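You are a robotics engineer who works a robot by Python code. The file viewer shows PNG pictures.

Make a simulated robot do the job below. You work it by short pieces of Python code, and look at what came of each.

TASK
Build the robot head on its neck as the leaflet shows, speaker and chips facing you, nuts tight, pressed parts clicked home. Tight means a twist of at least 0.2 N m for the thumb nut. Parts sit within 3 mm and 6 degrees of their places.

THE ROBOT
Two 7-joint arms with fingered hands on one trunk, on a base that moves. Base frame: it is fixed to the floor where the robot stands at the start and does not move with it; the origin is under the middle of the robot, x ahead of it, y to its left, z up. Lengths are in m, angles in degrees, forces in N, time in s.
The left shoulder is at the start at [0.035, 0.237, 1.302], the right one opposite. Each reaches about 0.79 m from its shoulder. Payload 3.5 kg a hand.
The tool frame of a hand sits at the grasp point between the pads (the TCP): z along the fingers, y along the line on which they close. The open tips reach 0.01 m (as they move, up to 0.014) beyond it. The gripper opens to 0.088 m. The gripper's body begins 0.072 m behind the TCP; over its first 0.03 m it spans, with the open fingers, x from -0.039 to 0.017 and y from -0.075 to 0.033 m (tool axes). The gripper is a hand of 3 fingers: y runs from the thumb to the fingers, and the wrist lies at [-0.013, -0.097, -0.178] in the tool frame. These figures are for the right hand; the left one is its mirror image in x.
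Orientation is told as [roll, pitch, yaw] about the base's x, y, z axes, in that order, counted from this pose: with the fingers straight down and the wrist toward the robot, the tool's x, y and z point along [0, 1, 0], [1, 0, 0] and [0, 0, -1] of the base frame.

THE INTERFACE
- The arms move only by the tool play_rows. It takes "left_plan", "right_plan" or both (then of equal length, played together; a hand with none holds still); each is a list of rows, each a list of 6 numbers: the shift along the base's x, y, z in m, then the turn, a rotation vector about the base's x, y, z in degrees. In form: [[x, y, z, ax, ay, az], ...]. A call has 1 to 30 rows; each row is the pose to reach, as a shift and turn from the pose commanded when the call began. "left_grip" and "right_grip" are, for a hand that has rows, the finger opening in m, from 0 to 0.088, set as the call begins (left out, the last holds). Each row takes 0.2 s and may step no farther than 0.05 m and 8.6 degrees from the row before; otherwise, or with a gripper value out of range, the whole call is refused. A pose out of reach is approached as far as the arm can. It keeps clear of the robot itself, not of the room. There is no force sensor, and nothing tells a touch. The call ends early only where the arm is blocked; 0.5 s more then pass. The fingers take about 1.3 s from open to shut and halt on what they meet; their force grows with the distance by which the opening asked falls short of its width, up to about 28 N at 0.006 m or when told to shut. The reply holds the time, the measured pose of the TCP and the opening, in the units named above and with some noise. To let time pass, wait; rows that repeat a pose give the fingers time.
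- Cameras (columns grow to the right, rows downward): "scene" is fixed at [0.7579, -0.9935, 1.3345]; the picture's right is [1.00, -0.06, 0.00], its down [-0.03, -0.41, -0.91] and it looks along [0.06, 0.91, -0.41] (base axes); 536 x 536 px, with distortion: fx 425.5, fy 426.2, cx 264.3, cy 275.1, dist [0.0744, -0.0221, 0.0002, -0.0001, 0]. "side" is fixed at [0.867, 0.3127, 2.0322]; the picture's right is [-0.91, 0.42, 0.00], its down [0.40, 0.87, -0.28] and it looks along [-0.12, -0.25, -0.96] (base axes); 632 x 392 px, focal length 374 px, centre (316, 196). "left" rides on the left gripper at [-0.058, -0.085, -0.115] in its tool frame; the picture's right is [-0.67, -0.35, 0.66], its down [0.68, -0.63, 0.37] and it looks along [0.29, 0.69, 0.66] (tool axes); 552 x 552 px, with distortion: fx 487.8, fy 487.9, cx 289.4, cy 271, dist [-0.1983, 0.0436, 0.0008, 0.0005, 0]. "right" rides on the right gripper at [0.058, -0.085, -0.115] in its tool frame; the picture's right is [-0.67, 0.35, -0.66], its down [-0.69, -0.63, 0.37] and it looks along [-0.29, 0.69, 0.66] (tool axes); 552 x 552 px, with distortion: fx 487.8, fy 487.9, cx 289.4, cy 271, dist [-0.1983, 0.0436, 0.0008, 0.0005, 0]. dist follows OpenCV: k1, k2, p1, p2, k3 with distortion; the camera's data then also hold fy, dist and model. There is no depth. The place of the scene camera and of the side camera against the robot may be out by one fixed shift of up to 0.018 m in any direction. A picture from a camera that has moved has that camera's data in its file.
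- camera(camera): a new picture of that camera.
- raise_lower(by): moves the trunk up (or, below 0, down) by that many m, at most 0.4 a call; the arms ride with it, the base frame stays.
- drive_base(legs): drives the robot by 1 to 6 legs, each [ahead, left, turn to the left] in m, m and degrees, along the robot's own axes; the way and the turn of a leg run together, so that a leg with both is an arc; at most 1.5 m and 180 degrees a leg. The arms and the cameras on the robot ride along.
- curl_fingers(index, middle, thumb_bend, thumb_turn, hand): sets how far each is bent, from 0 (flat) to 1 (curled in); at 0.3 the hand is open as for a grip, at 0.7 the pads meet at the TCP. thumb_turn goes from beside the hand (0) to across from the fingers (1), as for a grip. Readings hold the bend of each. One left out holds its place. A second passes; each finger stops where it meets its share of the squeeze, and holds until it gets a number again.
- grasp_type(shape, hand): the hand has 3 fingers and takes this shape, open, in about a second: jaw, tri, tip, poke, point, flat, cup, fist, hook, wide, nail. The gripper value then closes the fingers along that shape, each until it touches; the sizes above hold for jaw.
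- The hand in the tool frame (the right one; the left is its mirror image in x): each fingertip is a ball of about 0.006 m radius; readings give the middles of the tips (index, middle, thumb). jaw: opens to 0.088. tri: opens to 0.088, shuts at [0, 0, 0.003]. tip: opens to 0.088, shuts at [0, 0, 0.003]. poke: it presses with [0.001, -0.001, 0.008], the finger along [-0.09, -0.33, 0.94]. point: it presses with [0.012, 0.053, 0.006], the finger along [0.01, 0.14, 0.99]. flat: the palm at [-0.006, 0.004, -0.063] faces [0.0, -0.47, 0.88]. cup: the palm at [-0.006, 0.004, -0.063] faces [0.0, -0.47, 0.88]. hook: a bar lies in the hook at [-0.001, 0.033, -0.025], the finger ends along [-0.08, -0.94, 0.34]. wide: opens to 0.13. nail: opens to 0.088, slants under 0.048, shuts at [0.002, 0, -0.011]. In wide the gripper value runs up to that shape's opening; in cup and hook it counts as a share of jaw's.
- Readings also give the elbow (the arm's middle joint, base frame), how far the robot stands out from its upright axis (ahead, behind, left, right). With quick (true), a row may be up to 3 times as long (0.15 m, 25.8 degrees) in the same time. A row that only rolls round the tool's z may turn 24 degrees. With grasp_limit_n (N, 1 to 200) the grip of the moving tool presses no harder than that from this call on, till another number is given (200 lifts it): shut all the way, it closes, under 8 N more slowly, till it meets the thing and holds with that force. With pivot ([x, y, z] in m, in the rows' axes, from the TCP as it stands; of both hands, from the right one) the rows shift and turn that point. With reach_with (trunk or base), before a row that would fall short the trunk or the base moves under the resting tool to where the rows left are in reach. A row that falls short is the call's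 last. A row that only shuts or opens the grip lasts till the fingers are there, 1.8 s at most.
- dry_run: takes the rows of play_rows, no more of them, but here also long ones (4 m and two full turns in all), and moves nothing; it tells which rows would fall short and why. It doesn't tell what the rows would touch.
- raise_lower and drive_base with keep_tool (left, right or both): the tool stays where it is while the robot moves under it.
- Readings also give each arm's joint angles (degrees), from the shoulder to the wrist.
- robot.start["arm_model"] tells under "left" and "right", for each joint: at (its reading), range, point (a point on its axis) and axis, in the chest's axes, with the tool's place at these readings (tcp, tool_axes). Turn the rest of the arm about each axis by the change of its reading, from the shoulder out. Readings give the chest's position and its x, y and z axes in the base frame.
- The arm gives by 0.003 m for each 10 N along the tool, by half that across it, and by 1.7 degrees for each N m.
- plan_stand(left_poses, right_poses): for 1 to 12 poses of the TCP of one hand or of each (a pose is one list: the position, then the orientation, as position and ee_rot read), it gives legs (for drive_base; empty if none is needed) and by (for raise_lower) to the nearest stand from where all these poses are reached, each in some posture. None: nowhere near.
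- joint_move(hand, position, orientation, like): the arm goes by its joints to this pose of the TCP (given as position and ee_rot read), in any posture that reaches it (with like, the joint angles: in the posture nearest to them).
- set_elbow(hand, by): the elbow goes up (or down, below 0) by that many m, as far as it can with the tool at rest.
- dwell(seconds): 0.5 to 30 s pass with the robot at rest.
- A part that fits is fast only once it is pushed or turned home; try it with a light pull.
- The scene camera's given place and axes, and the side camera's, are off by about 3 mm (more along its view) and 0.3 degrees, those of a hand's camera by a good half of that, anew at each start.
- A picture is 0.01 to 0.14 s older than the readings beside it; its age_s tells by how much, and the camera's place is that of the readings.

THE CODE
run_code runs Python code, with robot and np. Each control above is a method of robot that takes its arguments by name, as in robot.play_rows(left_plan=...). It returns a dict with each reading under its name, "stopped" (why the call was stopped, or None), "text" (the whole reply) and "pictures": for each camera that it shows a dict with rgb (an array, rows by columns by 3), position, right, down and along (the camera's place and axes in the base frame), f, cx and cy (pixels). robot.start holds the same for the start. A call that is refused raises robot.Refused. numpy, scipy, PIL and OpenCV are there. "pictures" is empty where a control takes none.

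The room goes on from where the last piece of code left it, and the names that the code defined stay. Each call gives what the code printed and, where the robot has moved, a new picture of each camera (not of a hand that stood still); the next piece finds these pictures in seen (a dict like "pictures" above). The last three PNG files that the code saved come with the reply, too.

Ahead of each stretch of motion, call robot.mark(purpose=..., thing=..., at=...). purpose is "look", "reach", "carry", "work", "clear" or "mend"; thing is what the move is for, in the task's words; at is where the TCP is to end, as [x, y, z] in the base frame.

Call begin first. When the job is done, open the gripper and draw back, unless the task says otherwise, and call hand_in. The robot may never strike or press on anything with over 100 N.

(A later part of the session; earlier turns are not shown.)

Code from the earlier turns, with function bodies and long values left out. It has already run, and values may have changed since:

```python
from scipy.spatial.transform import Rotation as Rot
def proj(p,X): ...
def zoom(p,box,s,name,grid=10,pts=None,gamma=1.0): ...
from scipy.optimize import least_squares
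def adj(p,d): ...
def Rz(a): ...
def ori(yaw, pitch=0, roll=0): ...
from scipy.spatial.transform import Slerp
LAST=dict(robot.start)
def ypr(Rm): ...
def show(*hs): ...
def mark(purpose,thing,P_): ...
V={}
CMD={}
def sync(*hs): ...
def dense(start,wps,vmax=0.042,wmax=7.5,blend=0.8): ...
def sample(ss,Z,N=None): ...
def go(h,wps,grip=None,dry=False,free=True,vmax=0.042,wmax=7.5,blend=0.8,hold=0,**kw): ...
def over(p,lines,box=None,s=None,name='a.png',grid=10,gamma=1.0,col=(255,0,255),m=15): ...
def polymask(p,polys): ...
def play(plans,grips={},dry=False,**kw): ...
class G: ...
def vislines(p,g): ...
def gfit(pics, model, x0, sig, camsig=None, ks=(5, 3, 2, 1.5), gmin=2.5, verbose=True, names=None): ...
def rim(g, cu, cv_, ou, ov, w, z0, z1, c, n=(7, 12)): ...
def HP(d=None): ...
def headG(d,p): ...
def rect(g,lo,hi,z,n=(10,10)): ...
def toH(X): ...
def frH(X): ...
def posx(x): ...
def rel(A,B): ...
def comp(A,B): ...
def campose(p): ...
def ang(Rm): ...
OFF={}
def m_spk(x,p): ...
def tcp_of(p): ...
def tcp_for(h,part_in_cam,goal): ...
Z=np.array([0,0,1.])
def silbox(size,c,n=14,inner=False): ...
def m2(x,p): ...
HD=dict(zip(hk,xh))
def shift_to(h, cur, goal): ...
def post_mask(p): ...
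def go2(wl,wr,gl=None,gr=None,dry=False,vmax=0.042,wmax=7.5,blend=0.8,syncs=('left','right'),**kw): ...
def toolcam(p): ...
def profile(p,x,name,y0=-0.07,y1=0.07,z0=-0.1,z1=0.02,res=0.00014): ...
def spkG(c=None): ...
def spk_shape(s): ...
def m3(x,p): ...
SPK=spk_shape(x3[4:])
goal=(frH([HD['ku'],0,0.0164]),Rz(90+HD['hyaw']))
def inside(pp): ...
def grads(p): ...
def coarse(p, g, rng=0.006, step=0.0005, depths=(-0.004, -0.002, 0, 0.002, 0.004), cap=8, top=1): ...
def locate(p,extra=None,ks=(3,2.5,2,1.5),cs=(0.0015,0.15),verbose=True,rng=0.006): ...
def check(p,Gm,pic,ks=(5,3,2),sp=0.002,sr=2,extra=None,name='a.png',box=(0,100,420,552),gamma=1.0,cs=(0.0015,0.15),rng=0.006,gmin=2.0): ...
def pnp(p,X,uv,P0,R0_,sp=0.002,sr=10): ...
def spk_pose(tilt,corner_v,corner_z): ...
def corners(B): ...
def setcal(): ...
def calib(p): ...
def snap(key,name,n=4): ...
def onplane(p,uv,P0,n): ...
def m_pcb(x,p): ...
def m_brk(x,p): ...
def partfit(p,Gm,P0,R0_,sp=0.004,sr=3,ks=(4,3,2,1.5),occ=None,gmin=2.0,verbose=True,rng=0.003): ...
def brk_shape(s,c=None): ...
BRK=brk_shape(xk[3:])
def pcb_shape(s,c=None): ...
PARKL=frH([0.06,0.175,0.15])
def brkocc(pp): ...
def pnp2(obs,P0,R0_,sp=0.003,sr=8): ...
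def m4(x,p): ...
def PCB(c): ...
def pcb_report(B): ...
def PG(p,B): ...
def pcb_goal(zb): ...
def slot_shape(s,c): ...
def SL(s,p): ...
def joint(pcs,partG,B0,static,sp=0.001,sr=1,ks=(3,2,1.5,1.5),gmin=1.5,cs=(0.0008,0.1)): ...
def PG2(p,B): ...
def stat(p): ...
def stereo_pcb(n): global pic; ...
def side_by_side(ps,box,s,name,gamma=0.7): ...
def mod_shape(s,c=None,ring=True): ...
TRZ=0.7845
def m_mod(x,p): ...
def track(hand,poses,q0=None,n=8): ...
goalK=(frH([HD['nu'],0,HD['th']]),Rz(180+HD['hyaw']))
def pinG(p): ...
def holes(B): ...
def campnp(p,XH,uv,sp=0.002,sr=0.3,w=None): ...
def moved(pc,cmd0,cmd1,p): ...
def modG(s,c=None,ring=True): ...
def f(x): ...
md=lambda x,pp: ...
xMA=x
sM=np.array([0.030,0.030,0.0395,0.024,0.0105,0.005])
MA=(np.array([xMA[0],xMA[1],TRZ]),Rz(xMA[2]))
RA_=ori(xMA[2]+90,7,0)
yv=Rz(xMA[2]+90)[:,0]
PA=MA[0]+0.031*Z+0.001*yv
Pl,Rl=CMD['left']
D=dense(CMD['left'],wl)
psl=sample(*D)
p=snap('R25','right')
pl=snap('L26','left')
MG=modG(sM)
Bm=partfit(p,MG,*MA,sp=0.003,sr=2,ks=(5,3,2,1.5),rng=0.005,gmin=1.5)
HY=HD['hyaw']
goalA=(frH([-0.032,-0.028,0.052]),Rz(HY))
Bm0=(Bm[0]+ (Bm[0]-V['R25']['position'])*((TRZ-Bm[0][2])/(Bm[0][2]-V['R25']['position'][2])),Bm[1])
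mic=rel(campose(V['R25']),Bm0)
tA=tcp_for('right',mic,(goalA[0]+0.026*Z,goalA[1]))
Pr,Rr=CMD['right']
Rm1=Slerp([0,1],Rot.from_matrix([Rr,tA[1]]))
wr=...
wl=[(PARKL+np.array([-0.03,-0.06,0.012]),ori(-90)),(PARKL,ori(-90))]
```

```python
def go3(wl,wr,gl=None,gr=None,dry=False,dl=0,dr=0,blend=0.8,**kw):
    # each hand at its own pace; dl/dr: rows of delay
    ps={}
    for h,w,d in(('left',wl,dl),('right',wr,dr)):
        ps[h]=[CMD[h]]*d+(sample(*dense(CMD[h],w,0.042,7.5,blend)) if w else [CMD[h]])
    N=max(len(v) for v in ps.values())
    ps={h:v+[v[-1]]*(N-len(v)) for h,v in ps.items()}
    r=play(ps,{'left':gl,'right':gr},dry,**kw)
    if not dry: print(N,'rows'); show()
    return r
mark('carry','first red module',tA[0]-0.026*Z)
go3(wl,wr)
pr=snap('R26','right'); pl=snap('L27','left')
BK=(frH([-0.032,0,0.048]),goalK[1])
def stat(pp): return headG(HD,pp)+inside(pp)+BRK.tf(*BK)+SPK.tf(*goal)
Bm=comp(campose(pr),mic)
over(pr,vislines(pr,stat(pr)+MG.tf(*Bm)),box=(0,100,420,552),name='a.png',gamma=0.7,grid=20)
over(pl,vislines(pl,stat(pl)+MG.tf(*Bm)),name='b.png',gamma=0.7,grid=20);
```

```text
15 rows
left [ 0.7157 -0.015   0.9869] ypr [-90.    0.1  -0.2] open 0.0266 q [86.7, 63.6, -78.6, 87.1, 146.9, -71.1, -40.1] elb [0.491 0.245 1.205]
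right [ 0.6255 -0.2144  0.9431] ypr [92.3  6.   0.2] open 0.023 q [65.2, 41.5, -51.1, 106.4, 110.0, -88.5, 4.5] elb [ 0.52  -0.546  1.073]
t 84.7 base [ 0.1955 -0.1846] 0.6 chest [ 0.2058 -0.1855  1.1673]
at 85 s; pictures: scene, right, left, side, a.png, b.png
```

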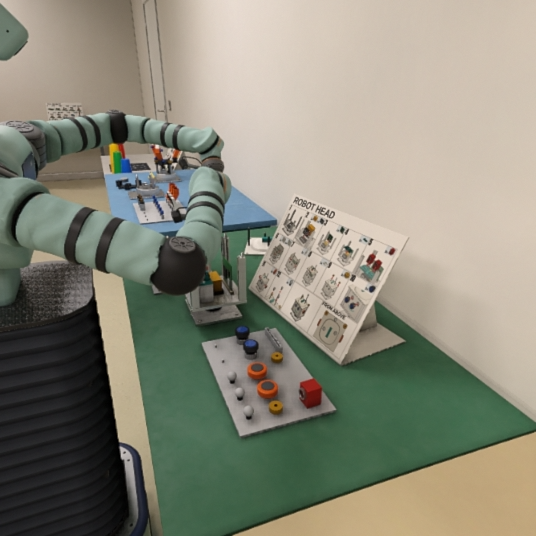

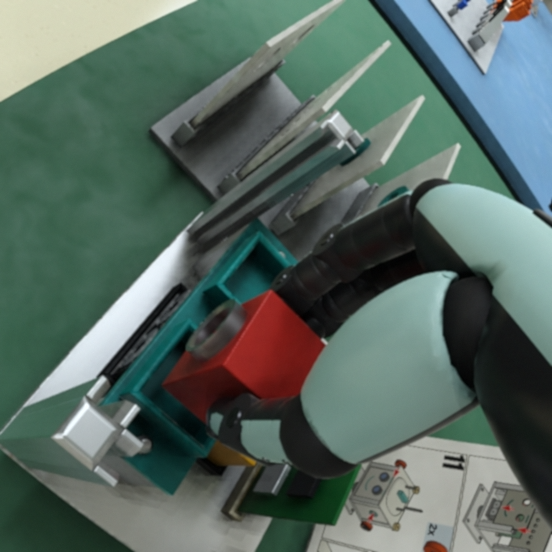

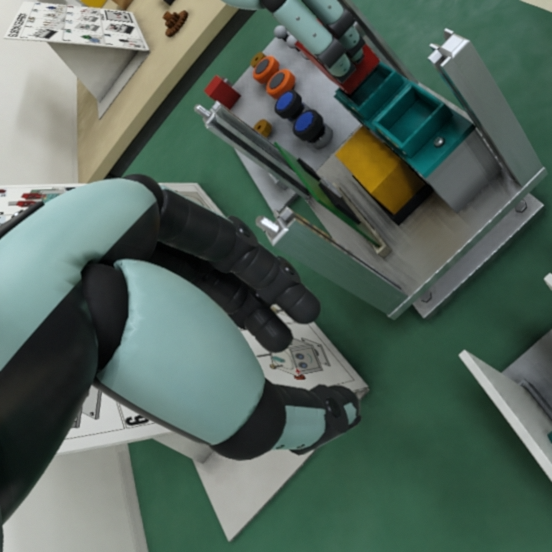

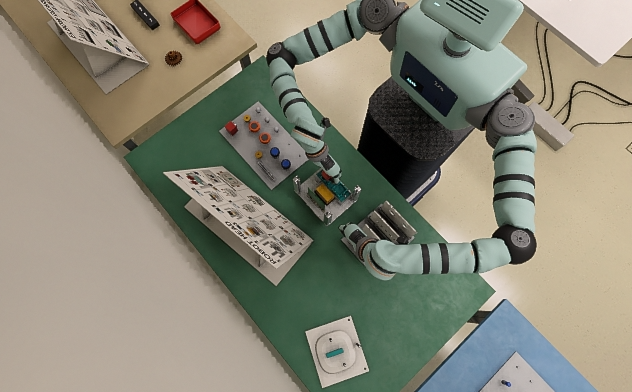

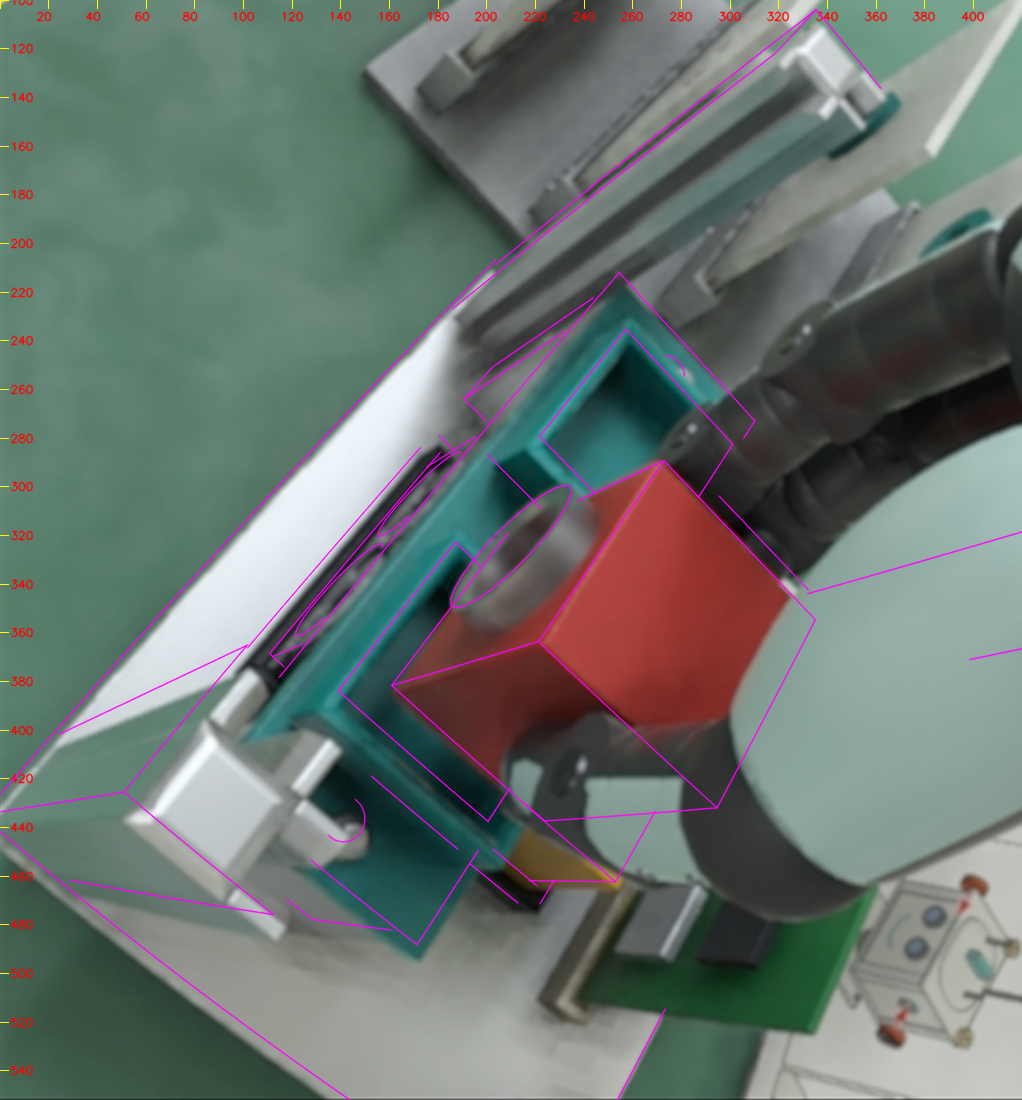

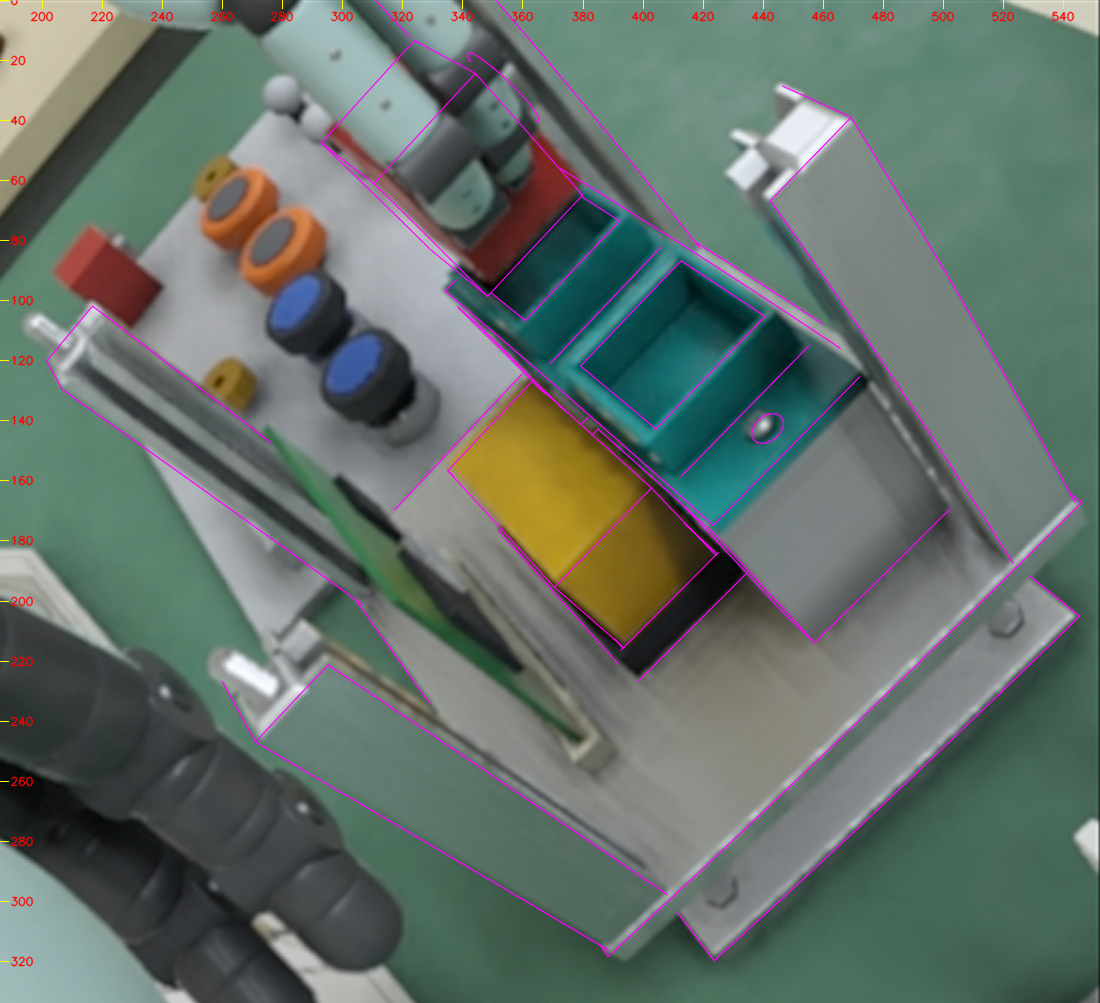

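```python
PU,PV,PH=0.0683,0.0812,0.114
def postG(c,which=((-1,-1),(-1,1),(1,-1),(1,1))):
    # c: camera in H. ribs' top flats and vertical edges
    g=G(); W=0.0123; L=0.018; F=0.0017
    for a,b in which:
        S=np.array([a,b,1.])
        def P(u,v,z): return np.array([PU-u,PV-v,z])*S
        # occluders: block and four ribs
        for (u0,u1,v0,v1) in((0,W,0,W),(0,0.0038,W,L),(W-0.0038,W,W,L),(W,L,0,0.0038),(W,L,W-0.0038,W)):
            g.occ(np.minimum(P(u0+2e-4,v0+2e-4,0),P(u1-2e-4,v1-2e-4,PH-0.003)),np.maximum(P(u0+2e-4,v0+2e-4,0),P(u1-2e-4,v1-2e-4,PH-0.003)))
        for (u,v) in((0,0),(0,L),(L,0),(W,L),(L,W)): g.line(P(u,v,0),P(u,v,PH-(0.0015 if u==v else 0)),n=16)
        g.line(P(0,W,PH),P(0,L,PH),n=4); g.line(P(W,W,PH),P(W,L,PH),n=4); g.line(P(W,0,PH),P(L,0,PH),n=4); g.line(P(W,W,PH),P(L,W,PH),n=4)
    return g
def frameG(pp,floor=True):
    c=toH(pp['position']); D=type('D',(),HD); g=postG(c)
    rect(g,(-D.fu,-D.fv),(D.fu,D.fv),0,(20,20)); g.occ([-D.fu,-D.fv,-0.006],[D.fu,D.fv,0])
    rect(g,(-D.au,-D.av),(D.au,D.av),D.az-D.hz,(14,14))
    for a in(-1,1): g.box([D.s0,a*D.t0,0],[D.s1,a*D.t1,D.th],n=(8,3,8))
    rim(g,D.bu,0,D.bou,D.bov,D.w,0,D.bh,c); rim(g,D.ku,0,D.kou,D.kov,D.w,0,D.bh,c)
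    return g.tf(*HP())
def stat(pp): return frameG(pp)+inside(pp)+BRK.tf(*BK)+SPK.tf(*goal)
def loc2(p,model,rng=0.005,cs=(0.0015,0.2),ks=(4,3,2,1.5),gmin=2.0,verbose=True,depths=(-0.004,-0.002,0,0.002,0.004)):
    t,s=coarse(p,model(p),rng,depths=depths) if rng else (np.zeros(3),0)
    p2=adj(p,np.r_[-t,0,0,0])
    _,c=gfit([p2],lambda x,pp:model(pp),[0.],[0.],camsig=[cs],ks=ks,gmin=gmin,verbose=False); c=c[0]
    dd=rel(campose(p),campose(c)); dt=c['position']-p['position']
    if verbose: print(p['name'],'cam shift',(dt*1000).round(1),'in tool',(dt@p['tcp'][1]*1000).round(1) if 'tcp' in p else '','rot',Rot.from_matrix(dd[1]).as_rotvec(degrees=True).round(2),'score',round(float(s),2))
    return c
pr=V['R26']; pl=V['L27']
pl['mask']=polymask(pl,[[(250,0),(360,0),(365,60),(345,82),(325,68),(280,30)]])
prc=loc2(pr,lambda pp:stat(pp)+MG.tf(*comp(campose(pp),mic)).only_occ())
Bm=comp(campose(prc),mic); print(toH(Bm[0]),ang(Bm[1]))
plc=loc2(pl,lambda pp:stat(pp)+MG.tf(*Bm).only_occ())
Bm,(prc,plc)=joint([prc,plc],lambda pp,B:MG.tf(*B),Bm,stat,sp=0.002,sr=1.5,ks=(4,3,2,1.5))
print('module in H',toH(Bm[0]),ang(HP()[1].T@Bm[1]))
over(prc,vislines(prc,stat(prc)+MG.tf(*Bm)),box=(0,100,420,552),name='a.png',gamma=0.7,grid=20)
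over(plc,vislines(plc,stat(plc)+MG.tf(*Bm)),box=(280,0,480,200),name='b.png',gamma=0.6,grid=20);
```

```text
right cam shift [-1.6  1.7 -1.4] in tool [1.5 1.9 1.2] rot [0.02 0.19 0.01] score 0.83
[-0.0308 -0.025   0.0746] [ 0.04 -0.08 -0.09]
left cam shift [-0.6 -0.1  0. ] in tool [-0.6  0.1 -0. ] rot [-0.17 -0.02 -0.04] score 0.86
fit [-0.0003 -0.0019  0.0022 -1.2545 -0.6115  0.5206] sd [0.0001 0.0001 0.0001 0.1931 0.1042 0.1226]
[(404, 0.34), (560, 0.48)]
  cam 0 [-0.  -0.  -0.1] [ 0.02 -0.   -0.  ]
  cam 1 [-0.1 -0.   0. ] [ 0.   -0.    0.02]
module in H [-0.0311 -0.0269  0.0769] [ 0.28 -0.68 -1.34]
at 85 s; pictures: a.png, b.png
```

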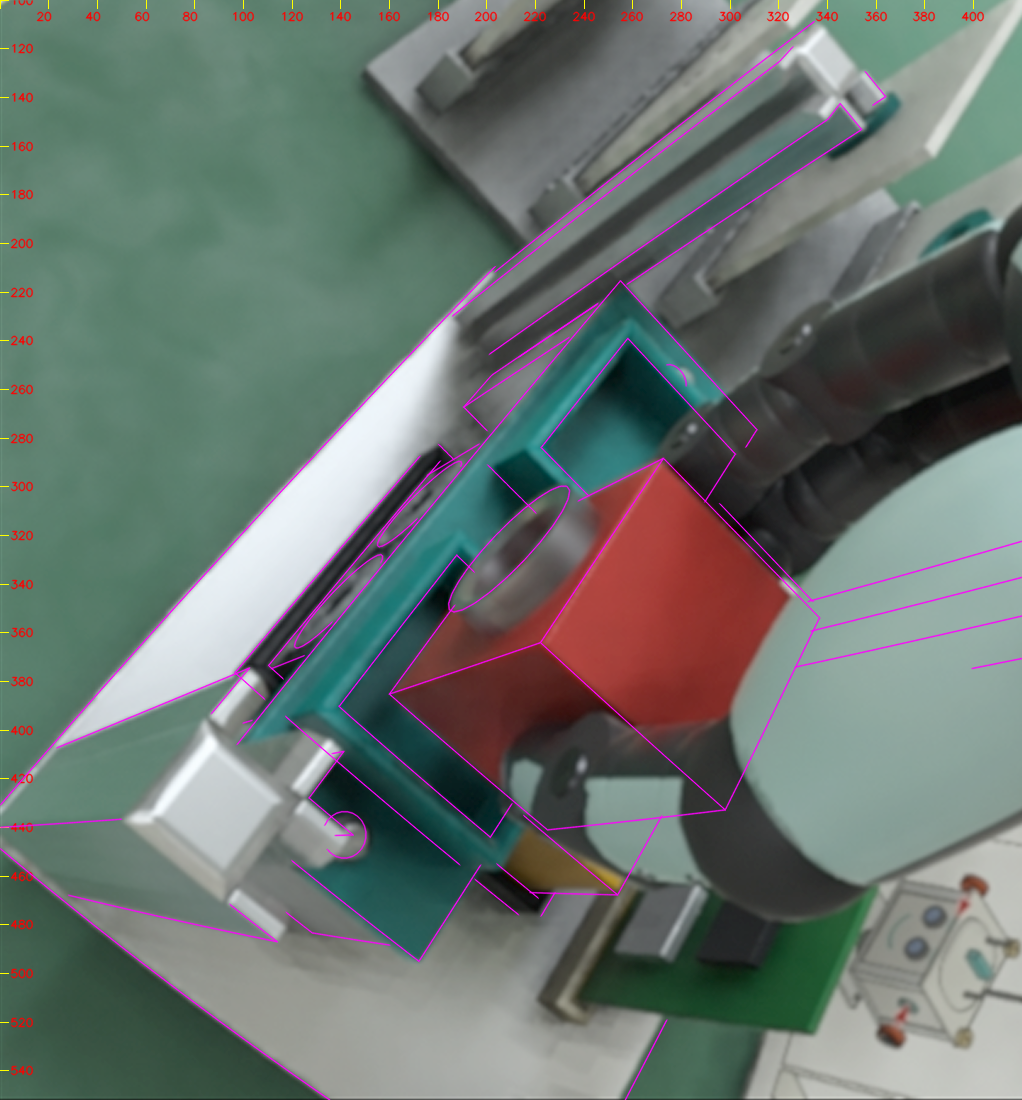

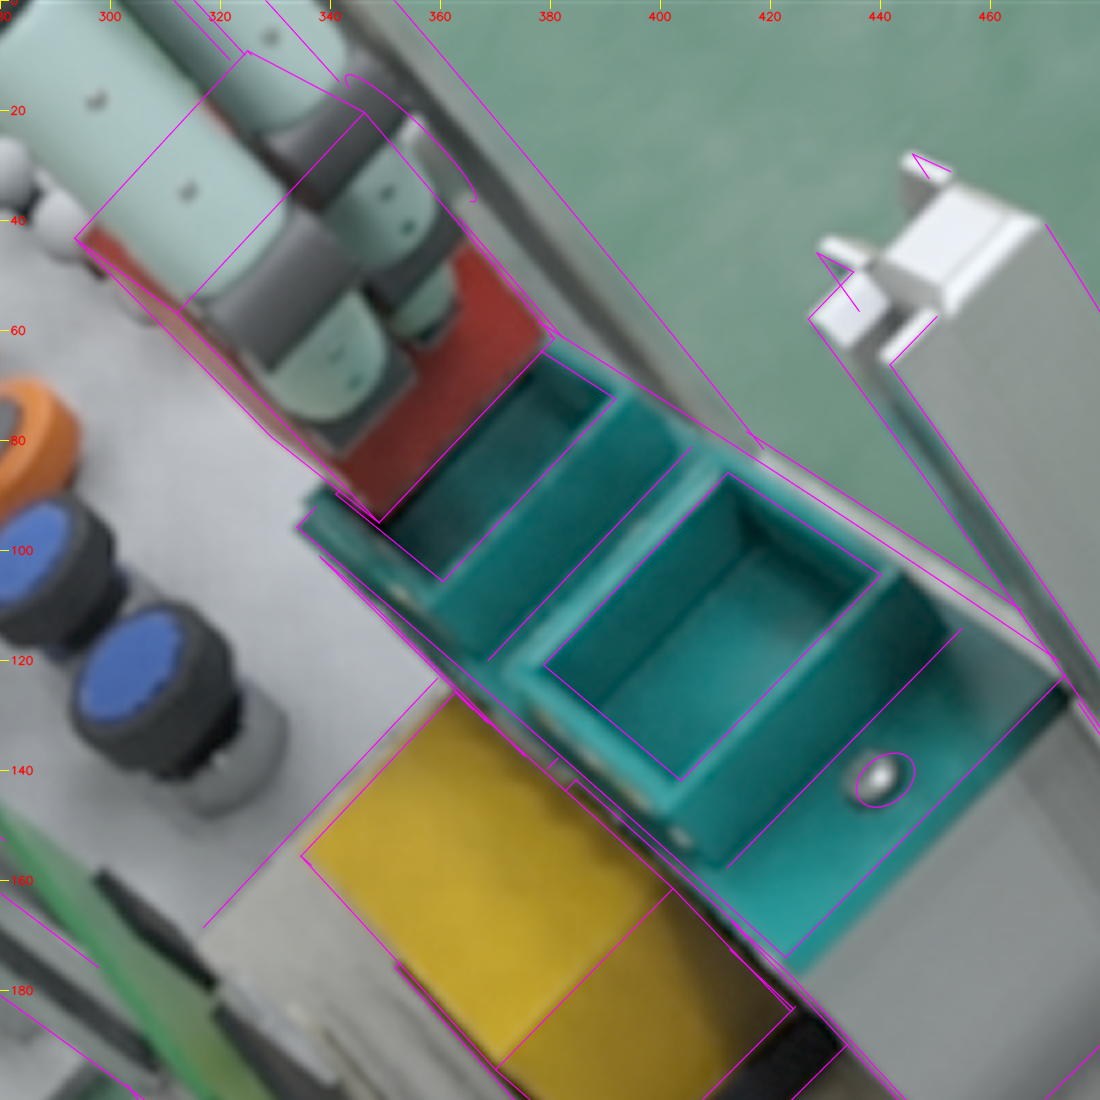

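```python
mic=rel(campose(prc),Bm)
t1=shift_to('right',Bm,(frH([-0.0318,-0.028,0.0665]),goalA[1]))
cmd0=CMD['right']
go('right',[(t1[0],t1[1],0.008)],free=False)
pr=snap('R27','right'); pl=snap('L28','left')
pl['mask']=polymask(pl,[[(255,0),(365,0),(372,70),(352,92),(332,78),(285,40)]])
def samecam(p,pc):
    q=dict(p)
    for k in('position','right','down','along'): q[k]=pc[k]
    return q
prm=moved(prc,cmd0,CMD['right'],pr); plm=samecam(pl,plc)
Bm=comp(campose(prm),mic)
prc=loc2(prm,lambda pp:stat(pp)+MG.tf(*comp(campose(pp),mic)).only_occ(),rng=0.002,depths=(0,))
plc=loc2(plm,lambda pp:stat(pp)+MG.tf(*Bm).only_occ(),rng=0.002,depths=(0,))
Bm=comp(campose(prc),mic); print(toH(Bm[0]),ang(HP()[1].T@Bm[1]))
Bm,(prc,plc)=joint([prc,plc],lambda pp,B:MG.tf(*B),Bm,stat,sp=0.001,sr=1,ks=(3,2,1.5))
print('module in H',toH(Bm[0]),ang(HP()[1].T@Bm[1]))
over(prc,vislines(prc,stat(prc)+MG.tf(*Bm)),box=(90,260,300,470),name='a.png',gamma=0.6,grid=20)
zoom(prc,(90,260,300,470),5,'c.png',gamma=0.6)
over(plc,vislines(plc,stat(plc)+MG.tf(*Bm)),box=(290,10,430,150),name='b.png',gamma=0.6,grid=20);
```

```text
right 3 rows; at [ 0.6262 -0.2172  0.9317] ypr [92.3  4.8  0.7] err mm [ 2.6  0.9 -1.2] open 0.023 t 85.5
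right cam shift [-0.4 -0.4  0.6] in tool [ 0.4 -0.5 -0.6] rot [-0.   -0.16 -0.3 ] score 0.81
left cam shift [-0.4 -0.2 -0.2] in tool [-0.4  0.2  0.2] rot [-0.05 -0.01  0.01] score 0.86
[-0.0323 -0.0287  0.067 ] [ 0.26 -0.09 -0.19]
fit [-0.     -0.0001  0.0004  0.1427 -0.1591  0.0261] sd [0.0001 0.0001 0.0001 0.1449 0.1145 0.1394]
[(400, 0.36), (544, 0.47)]
  cam 0 [0.  0.  0.1] [-0.01  0.    0.01]
  cam 1 [-0.  0.  0.] [-0.   -0.02 -0.01]
module in H [-0.0323 -0.0287  0.0673] [ 0.29 -0.25 -0.05]
at 85 s; pictures: scene, right, side, a.png, c.png, b.png
```

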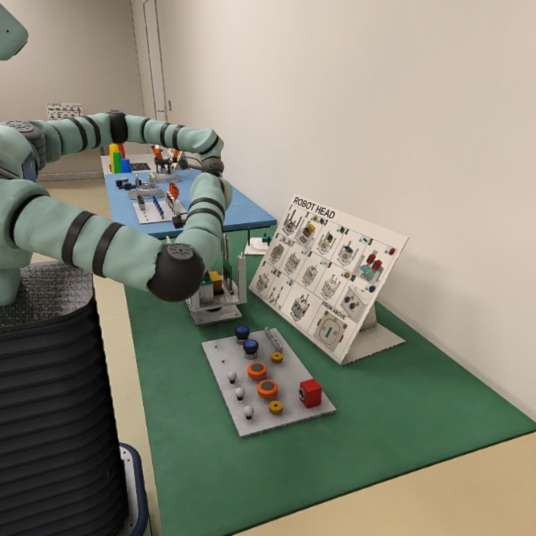

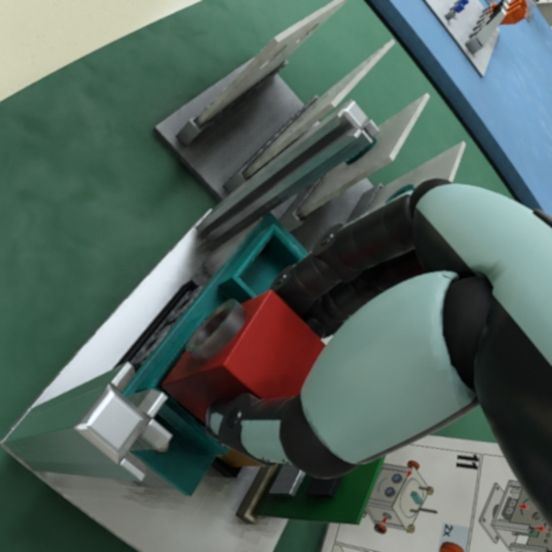

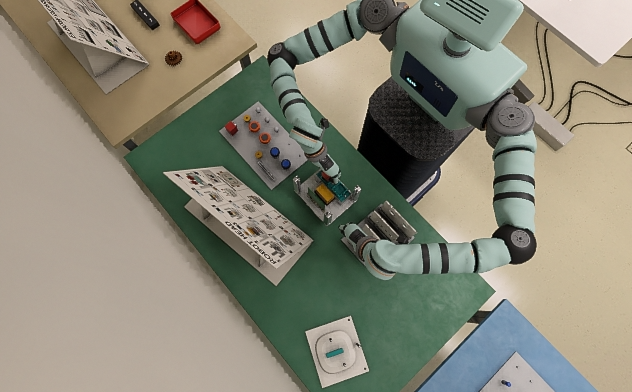

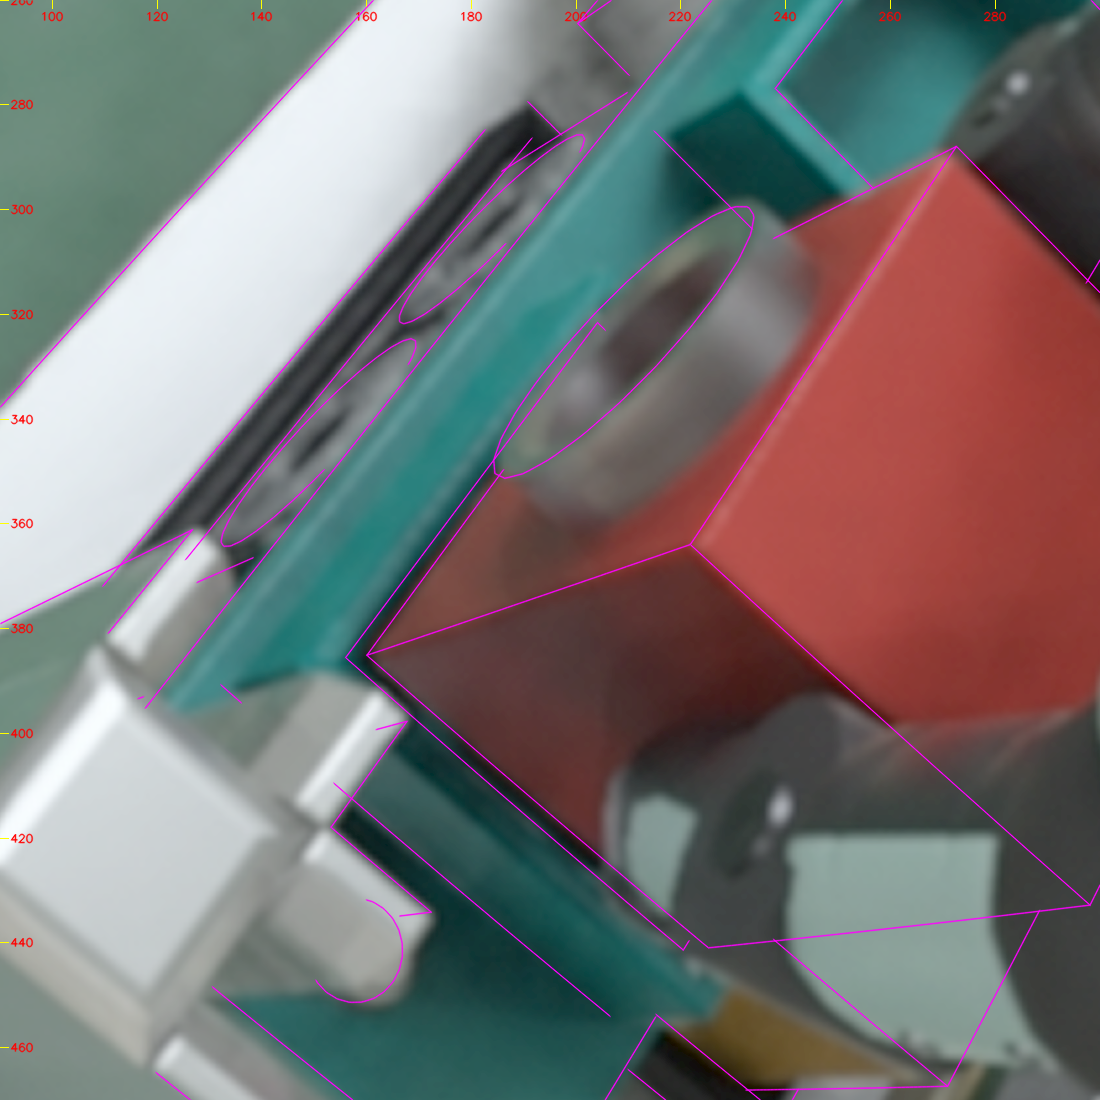

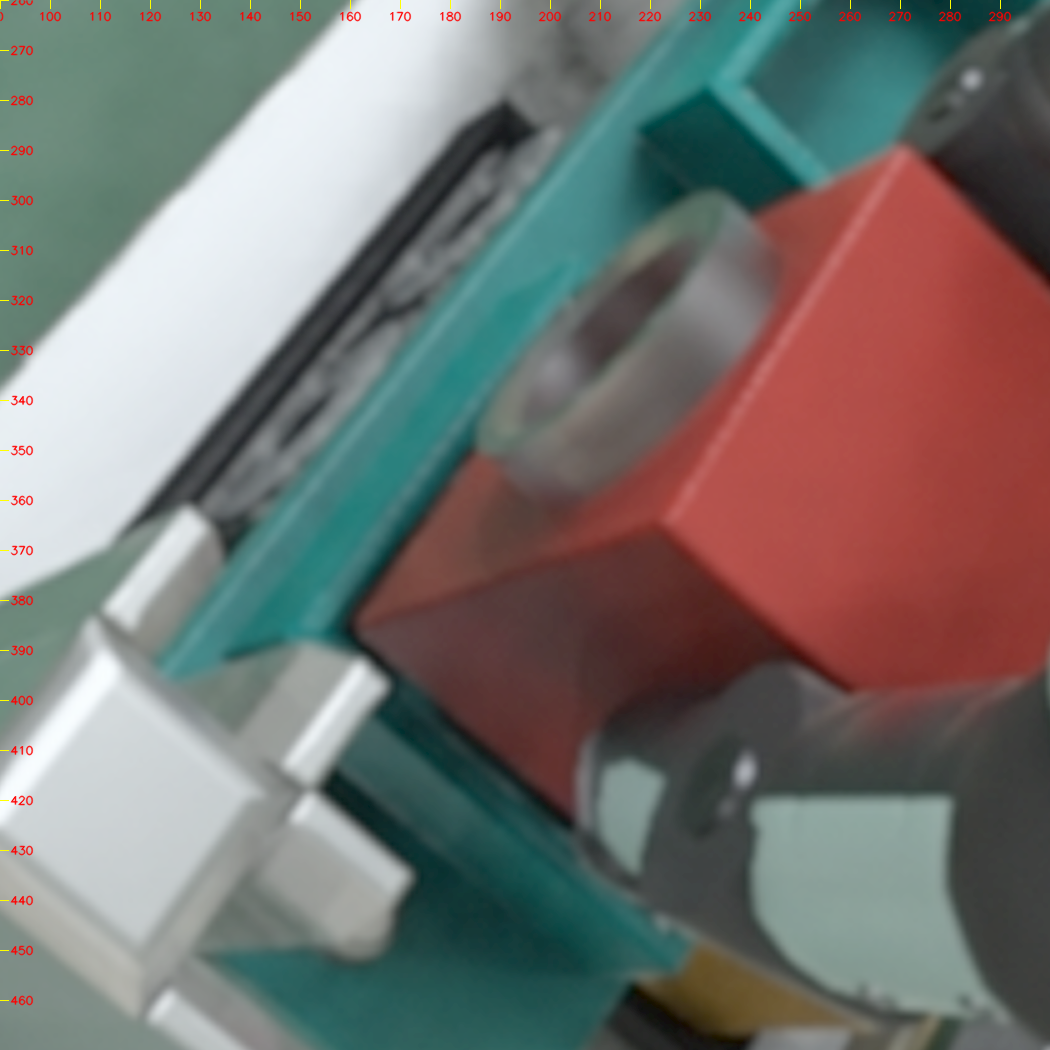

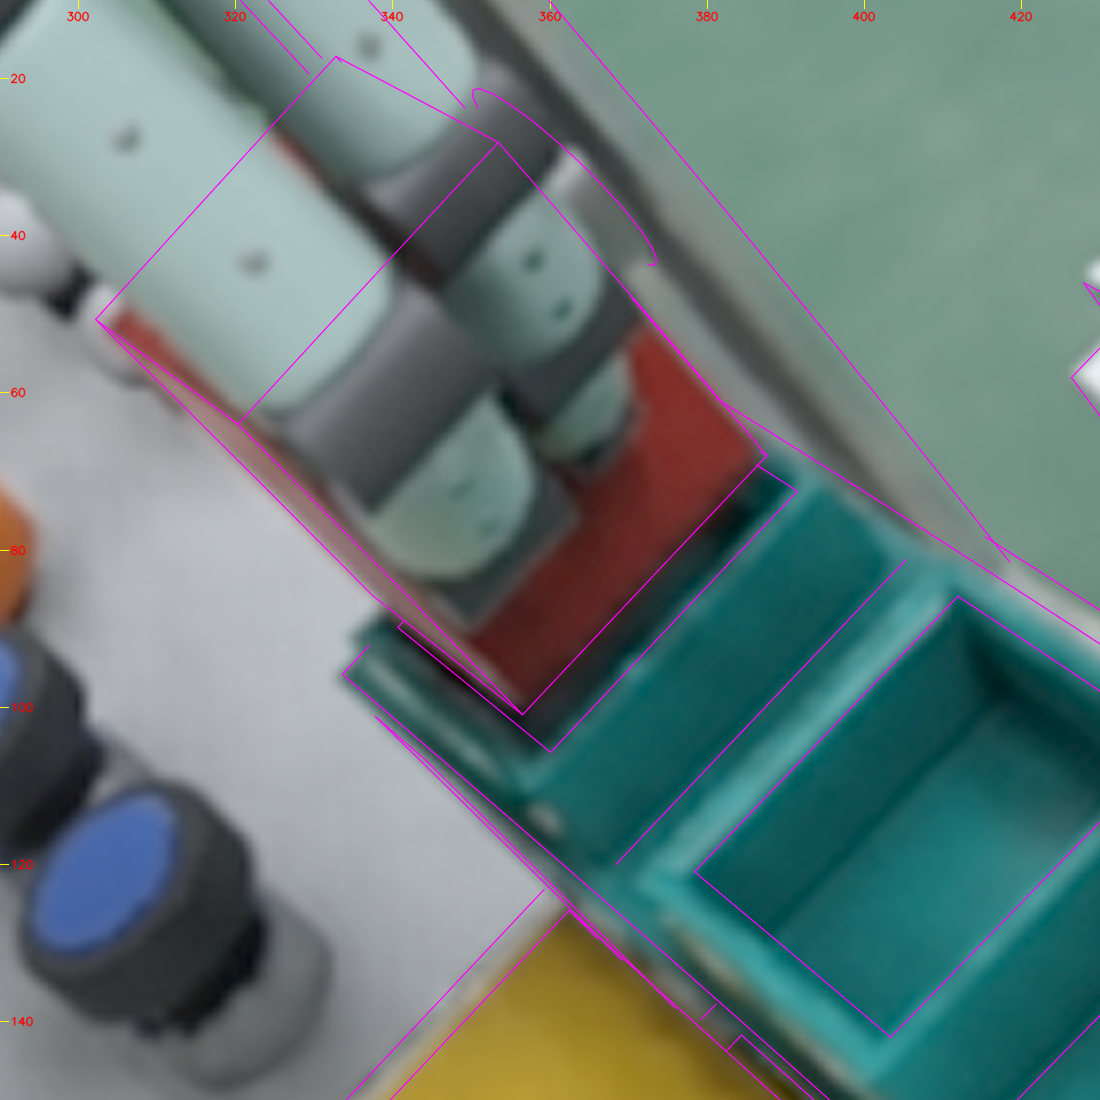

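```python
mic=rel(campose(prc),Bm)
t1=shift_to('right',Bm,(frH([-0.0319,-0.0281,0.0650]),goalA[1])); t2=shift_to('right',Bm,(frH([-0.0319,-0.0281,0.0512]),goalA[1]))
cmd0=CMD['right']
go('right',[(t1[0],t1[1],0.004),(t2[0],t2[1],0.005)],free=False,blend=0.3)
def relook(key_r,key_l,cmd0,PGm,stat,mask_l=None,sp=0.001,sr=1,rng=0.002,dep=(-0.002,0,0.002)):
    global prc,plc,mic
    pr=snap(key_r,'right'); pl=snap(key_l,'left')
    if mask_l is not None: pl['mask']=polymask(pl,mask_l)
    prm=moved(prc,cmd0,CMD['right'],pr); plm=samecam(pl,plc)
    prc=loc2(prm,lambda pp:stat(pp)+PGm.tf(*comp(campose(pp),mic)).only_occ(),rng=rng,depths=dep)
    B=comp(campose(prc),mic); print('by the hand',toH(B[0]),ang(HP()[1].T@B[1]))
    plc=loc2(plm,lambda pp:stat(pp)+PGm.tf(*B).only_occ(),rng=0.001,depths=(0,))
    B,(prc,plc)=joint([prc,plc],lambda pp,B:PGm.tf(*B),B,stat,sp=sp,sr=sr,ks=(3,2,1.5))
    print('part in H',toH(B[0]),ang(HP()[1].T@B[1])); return B
Bm=relook('R28','L29',cmd0,MG,stat,[[(265,0),(370,0),(382,80),(362,104),(342,90),(295,50)]],rng=0.004)
over(prc,vislines(prc,stat(prc)+MG.tf(*Bm)),box=(60,200,360,500),name='a.png',gamma=0.6,grid=20)
over(plc,vislines(plc,stat(plc)+MG.tf(*Bm)),box=(290,10,430,150),name='b.png',gamma=0.6,grid=20);
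```

```text
right 5 rows; at [ 0.6275 -0.2151  0.9214] ypr [91.6  4.6  0.7] err mm [3.3 2.4 4.7] open 0.0234 t 86.6
right cam shift [1.3 0.9 5. ] in tool [-1.2  0.5 -5.1] rot [-0.39  0.34  0.11] score 0.8
by the hand [-0.0293 -0.0276  0.0565] [-0.43 -0.31  0.01]
left cam shift [ 0.6 -0.4 -0.4] in tool [0.6 0.4 0.4] rot [-0.01  0.06 -0.04] score 0.86
fit [-0.0001 -0.0013  0.0006 -0.0003 -0.2372 -1.911 ] sd [0.0001 0.0004 0.0004 0.4812 0.242  0.2543]
[(340, 0.37), (502, 0.49)]
  cam 0 [-0.1  0.   0.1] [-0.03 -0.01 -0.02]
  cam 1 [-0.1 -0.1  0. ] [ 0.01 -0.    0.01]
part in H [-0.0294 -0.0289  0.0572] [-2.34 -0.55  0.01]
at 87 s; pictures: scene, right, side, a.png, b.png
```

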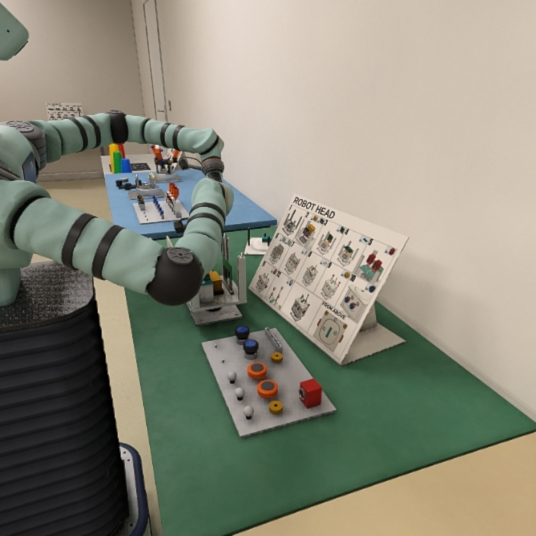

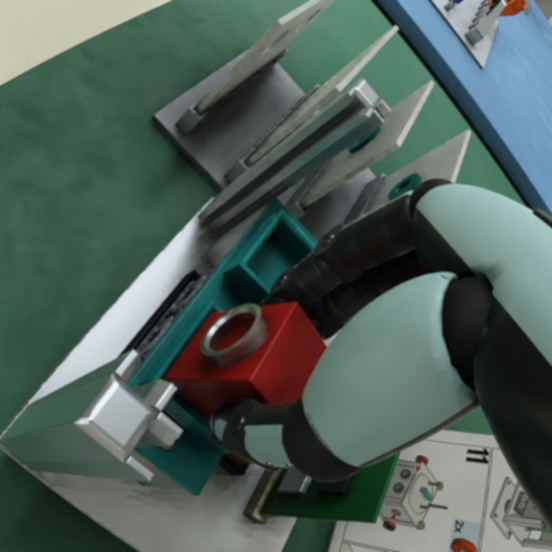

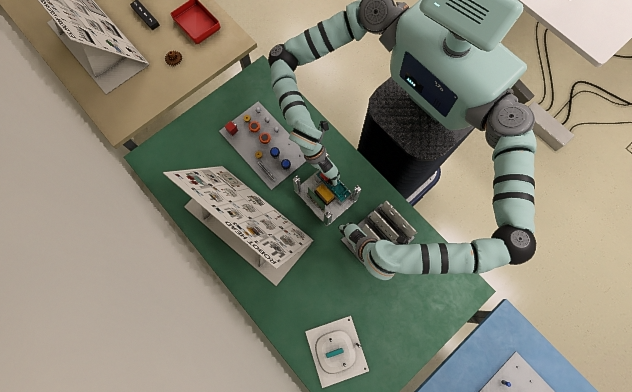

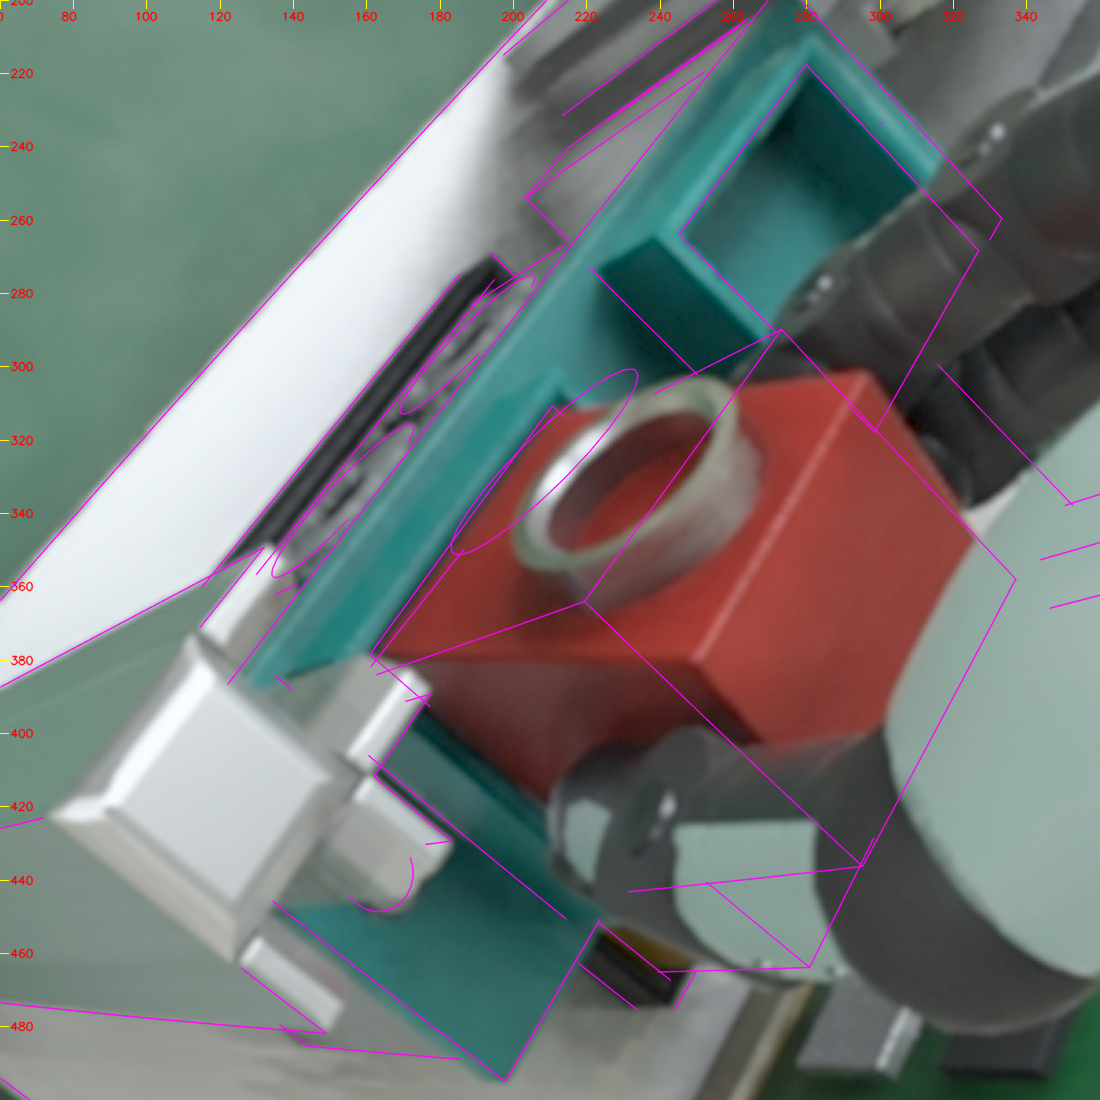

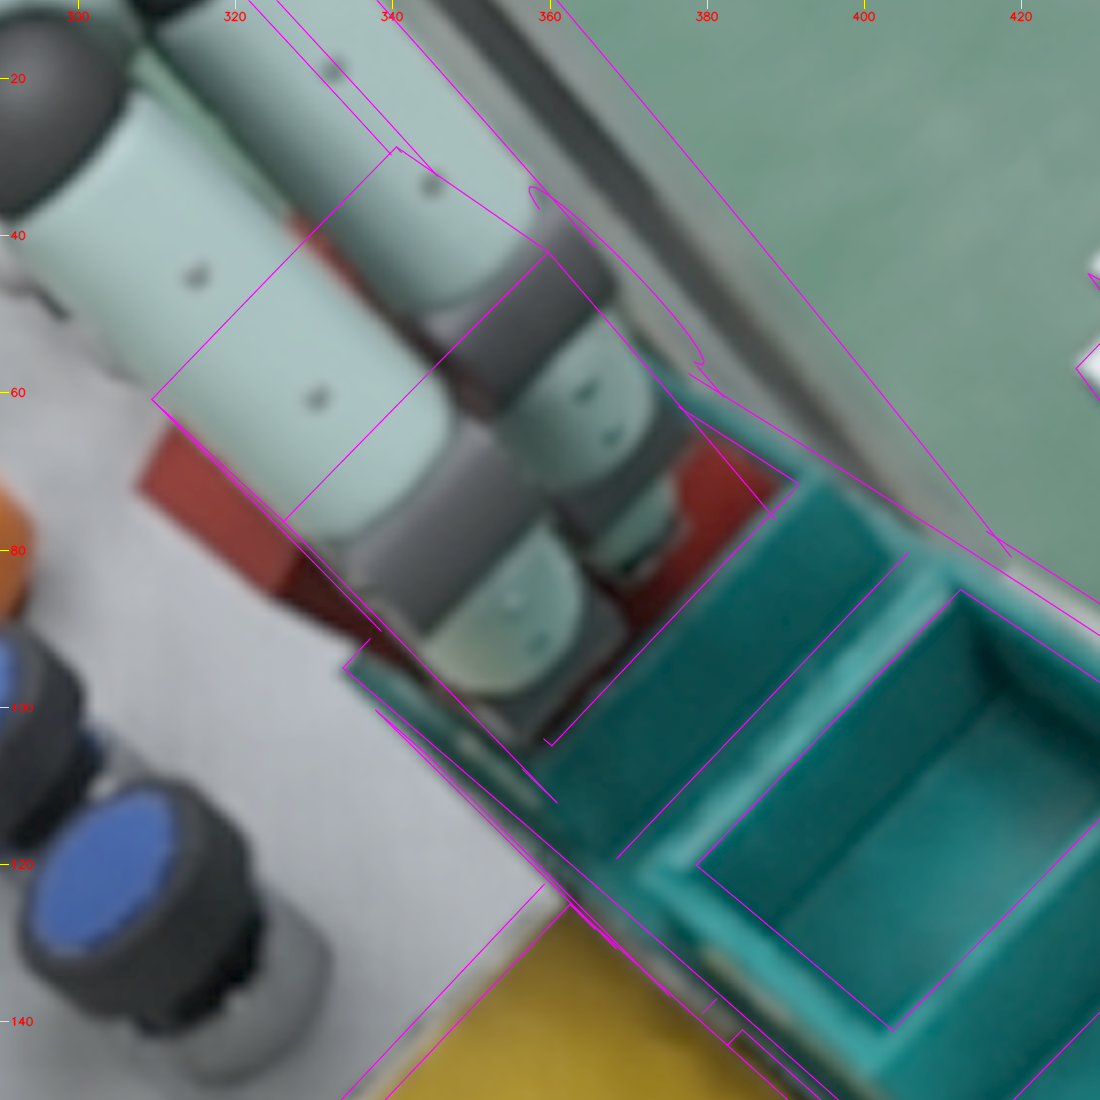

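```python
def ptfit(obs,B0,sp=0.005,sr=20):
    def mk(y): return (B0[0]+y[:3]*sp,Rot.from_rotvec(y[3:]*sr,degrees=True).as_matrix()@B0[1])
    def f(y):
        B=mk(y); return np.r_[np.concatenate([(proj(p,np.array(X)[None]@B[1].T+B[0])[0]-np.array(uv))/0.7 for p,X,uv in obs]),y]
    s=least_squares(f,np.zeros(6)); print('res',(s.fun[:-6]*0.7).round(1)); return mk(s.x)
w=0.015;h=0.0395
Bm=ptfit([(prc,(-w,w,h),(296,301)),(prc,(-w,-w,h),(249,380)),(plc,(w,-w,h),(307.5,72)),(plc,(w,w,h),(326,86)),(prc,(-w-0.005,0,0.024),(230.5,329))],Bm)
print(toH(Bm[0]),ang(HP()[1].T@Bm[1]))
def md(x,p):
    return frameG(p)+inside(p)+SPK.tf(*goal)+BRK.tf(BK[0]+x[9:12],Rz(x[12])@BK[1])+modG(np.r_[x[6:9],sM[3:]]).tf(Bm[0]+x[:3],posx(x)[1]@Bm[1])
x,cc=gfit([prc,plc],md,np.r_[np.zeros(6),sM[:3],0,0,0,0],np.r_[[0.001]*3,[2]*3,[0.0005]*3,0.001,0.001,0.0005,0.5],camsig=[(0.0005,0.1)]*2,ks=(3,2,1.5),gmin=1.5)
prc,plc=cc; Bm=(Bm[0]+x[:3],posx(x)[1]@Bm[1]); print(toH(Bm[0]),ang(HP()[1].T@Bm[1]))
for c in((-w,-w,0),(-w,w,0),(w,-w,0),(w,w,0)): print(toH(Bm[0]+Bm[1]@np.array(c)).round(4))
x0_=x.copy(); x0_[:6]=0
over(prc,vislines(prc,md(x0_,prc)),box=(60,200,360,500),name='a.png',gamma=0.6,grid=20)
over(plc,vislines(plc,md(x0_,plc)),box=(290,30,470,200),name='b.png',gamma=0.6,grid=20);
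for l in BRK.L: print(l[0].round(4),l[-1].round(4))
```

```text
res [ 1.2 -1.2  0.2 -0.  -1.1  1.3 -2.2  1.4 -2.7 -0.1]
[-0.031  -0.0264  0.0582] [ 0.83 12.17  1.44]
fit [ 0.0001  0.      0.0004 -0.2621 -1.0845  0.1223  0.0296  0.0307  0.0396  0.0006 -0.0002  0.0001 -0.6647] sd [0.0001 0.0002 0.0003 0.1963 0.2117 0.2021 0.0001 0.0002 0.0002 0.     0.0001 0.0001 0.0558]
[(380, 0.35), (517, 0.43)]
  cam 0 [-0.  -0.   0.2] [-0.03  0.01 -0.01]
  cam 1 [-0.   0.   0.1] [-0.01  0.01  0.01]
[-0.0308 -0.0264  0.0586] [ 0.89 11.1   1.15]
[-0.0454 -0.0416  0.0612]
[-0.0457 -0.0116  0.0618]
[-0.0159 -0.0411  0.0554]
[-0.0163 -0.0112  0.056 ]
[-0.0211 -0.0619  0.0039] [ 0.0211 -0.0619  0.0039]
[-0.0211  0.0619  0.0039] [0.0211 0.0619 0.0039]
[-0.0211 -0.0619  0.0039] [-0.0211  0.0619  0.0039]
[ 0.0211 -0.0619  0.0039] [0.0211 0.0619 0.0039]
[-0.0152 -0.0433  0.0152] [ 0.0152 -0.0433  0.0152]
[-0.0152 -0.0127  0.0152] [ 0.0152 -0.0127  0.0152]
[-0.0152 -0.0433  0.0152] [-0.0152 -0.0127  0.0152]
[ 0.0152 -0.0433  0.0152] [ 0.0152 -0.0127  0.0152]
[-0.0181 -0.0462  0.0039] [ 0.0181 -0.0462  0.0039]
[-0.0181 -0.0098  0.0039] [ 0.0181 -0.0098  0.0039]
[ 0.     -0.0506  0.0039] [ 0.     -0.0506  0.0039]
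[-0.0152  0.0127  0.0152] [0.0152 0.0127 0.0152]
[-0.0152  0.0433  0.0152] [0.0152 0.0433 0.0152]
[-0.0152  0.0127  0.0152] [-0.0152  0.0433  0.0152]
[0.0152 0.0127 0.0152] [0.0152 0.0433 0.0152]
[-0.0181  0.0098  0.0039] [0.0181 0.0098 0.0039]
[-0.0181  0.0462  0.0039] [0.0181 0.0462 0.0039]
[0.     0.0574 0.0039] [0.     0.0574 0.0039]
at 87 s; pictures: a.png, b.png
```

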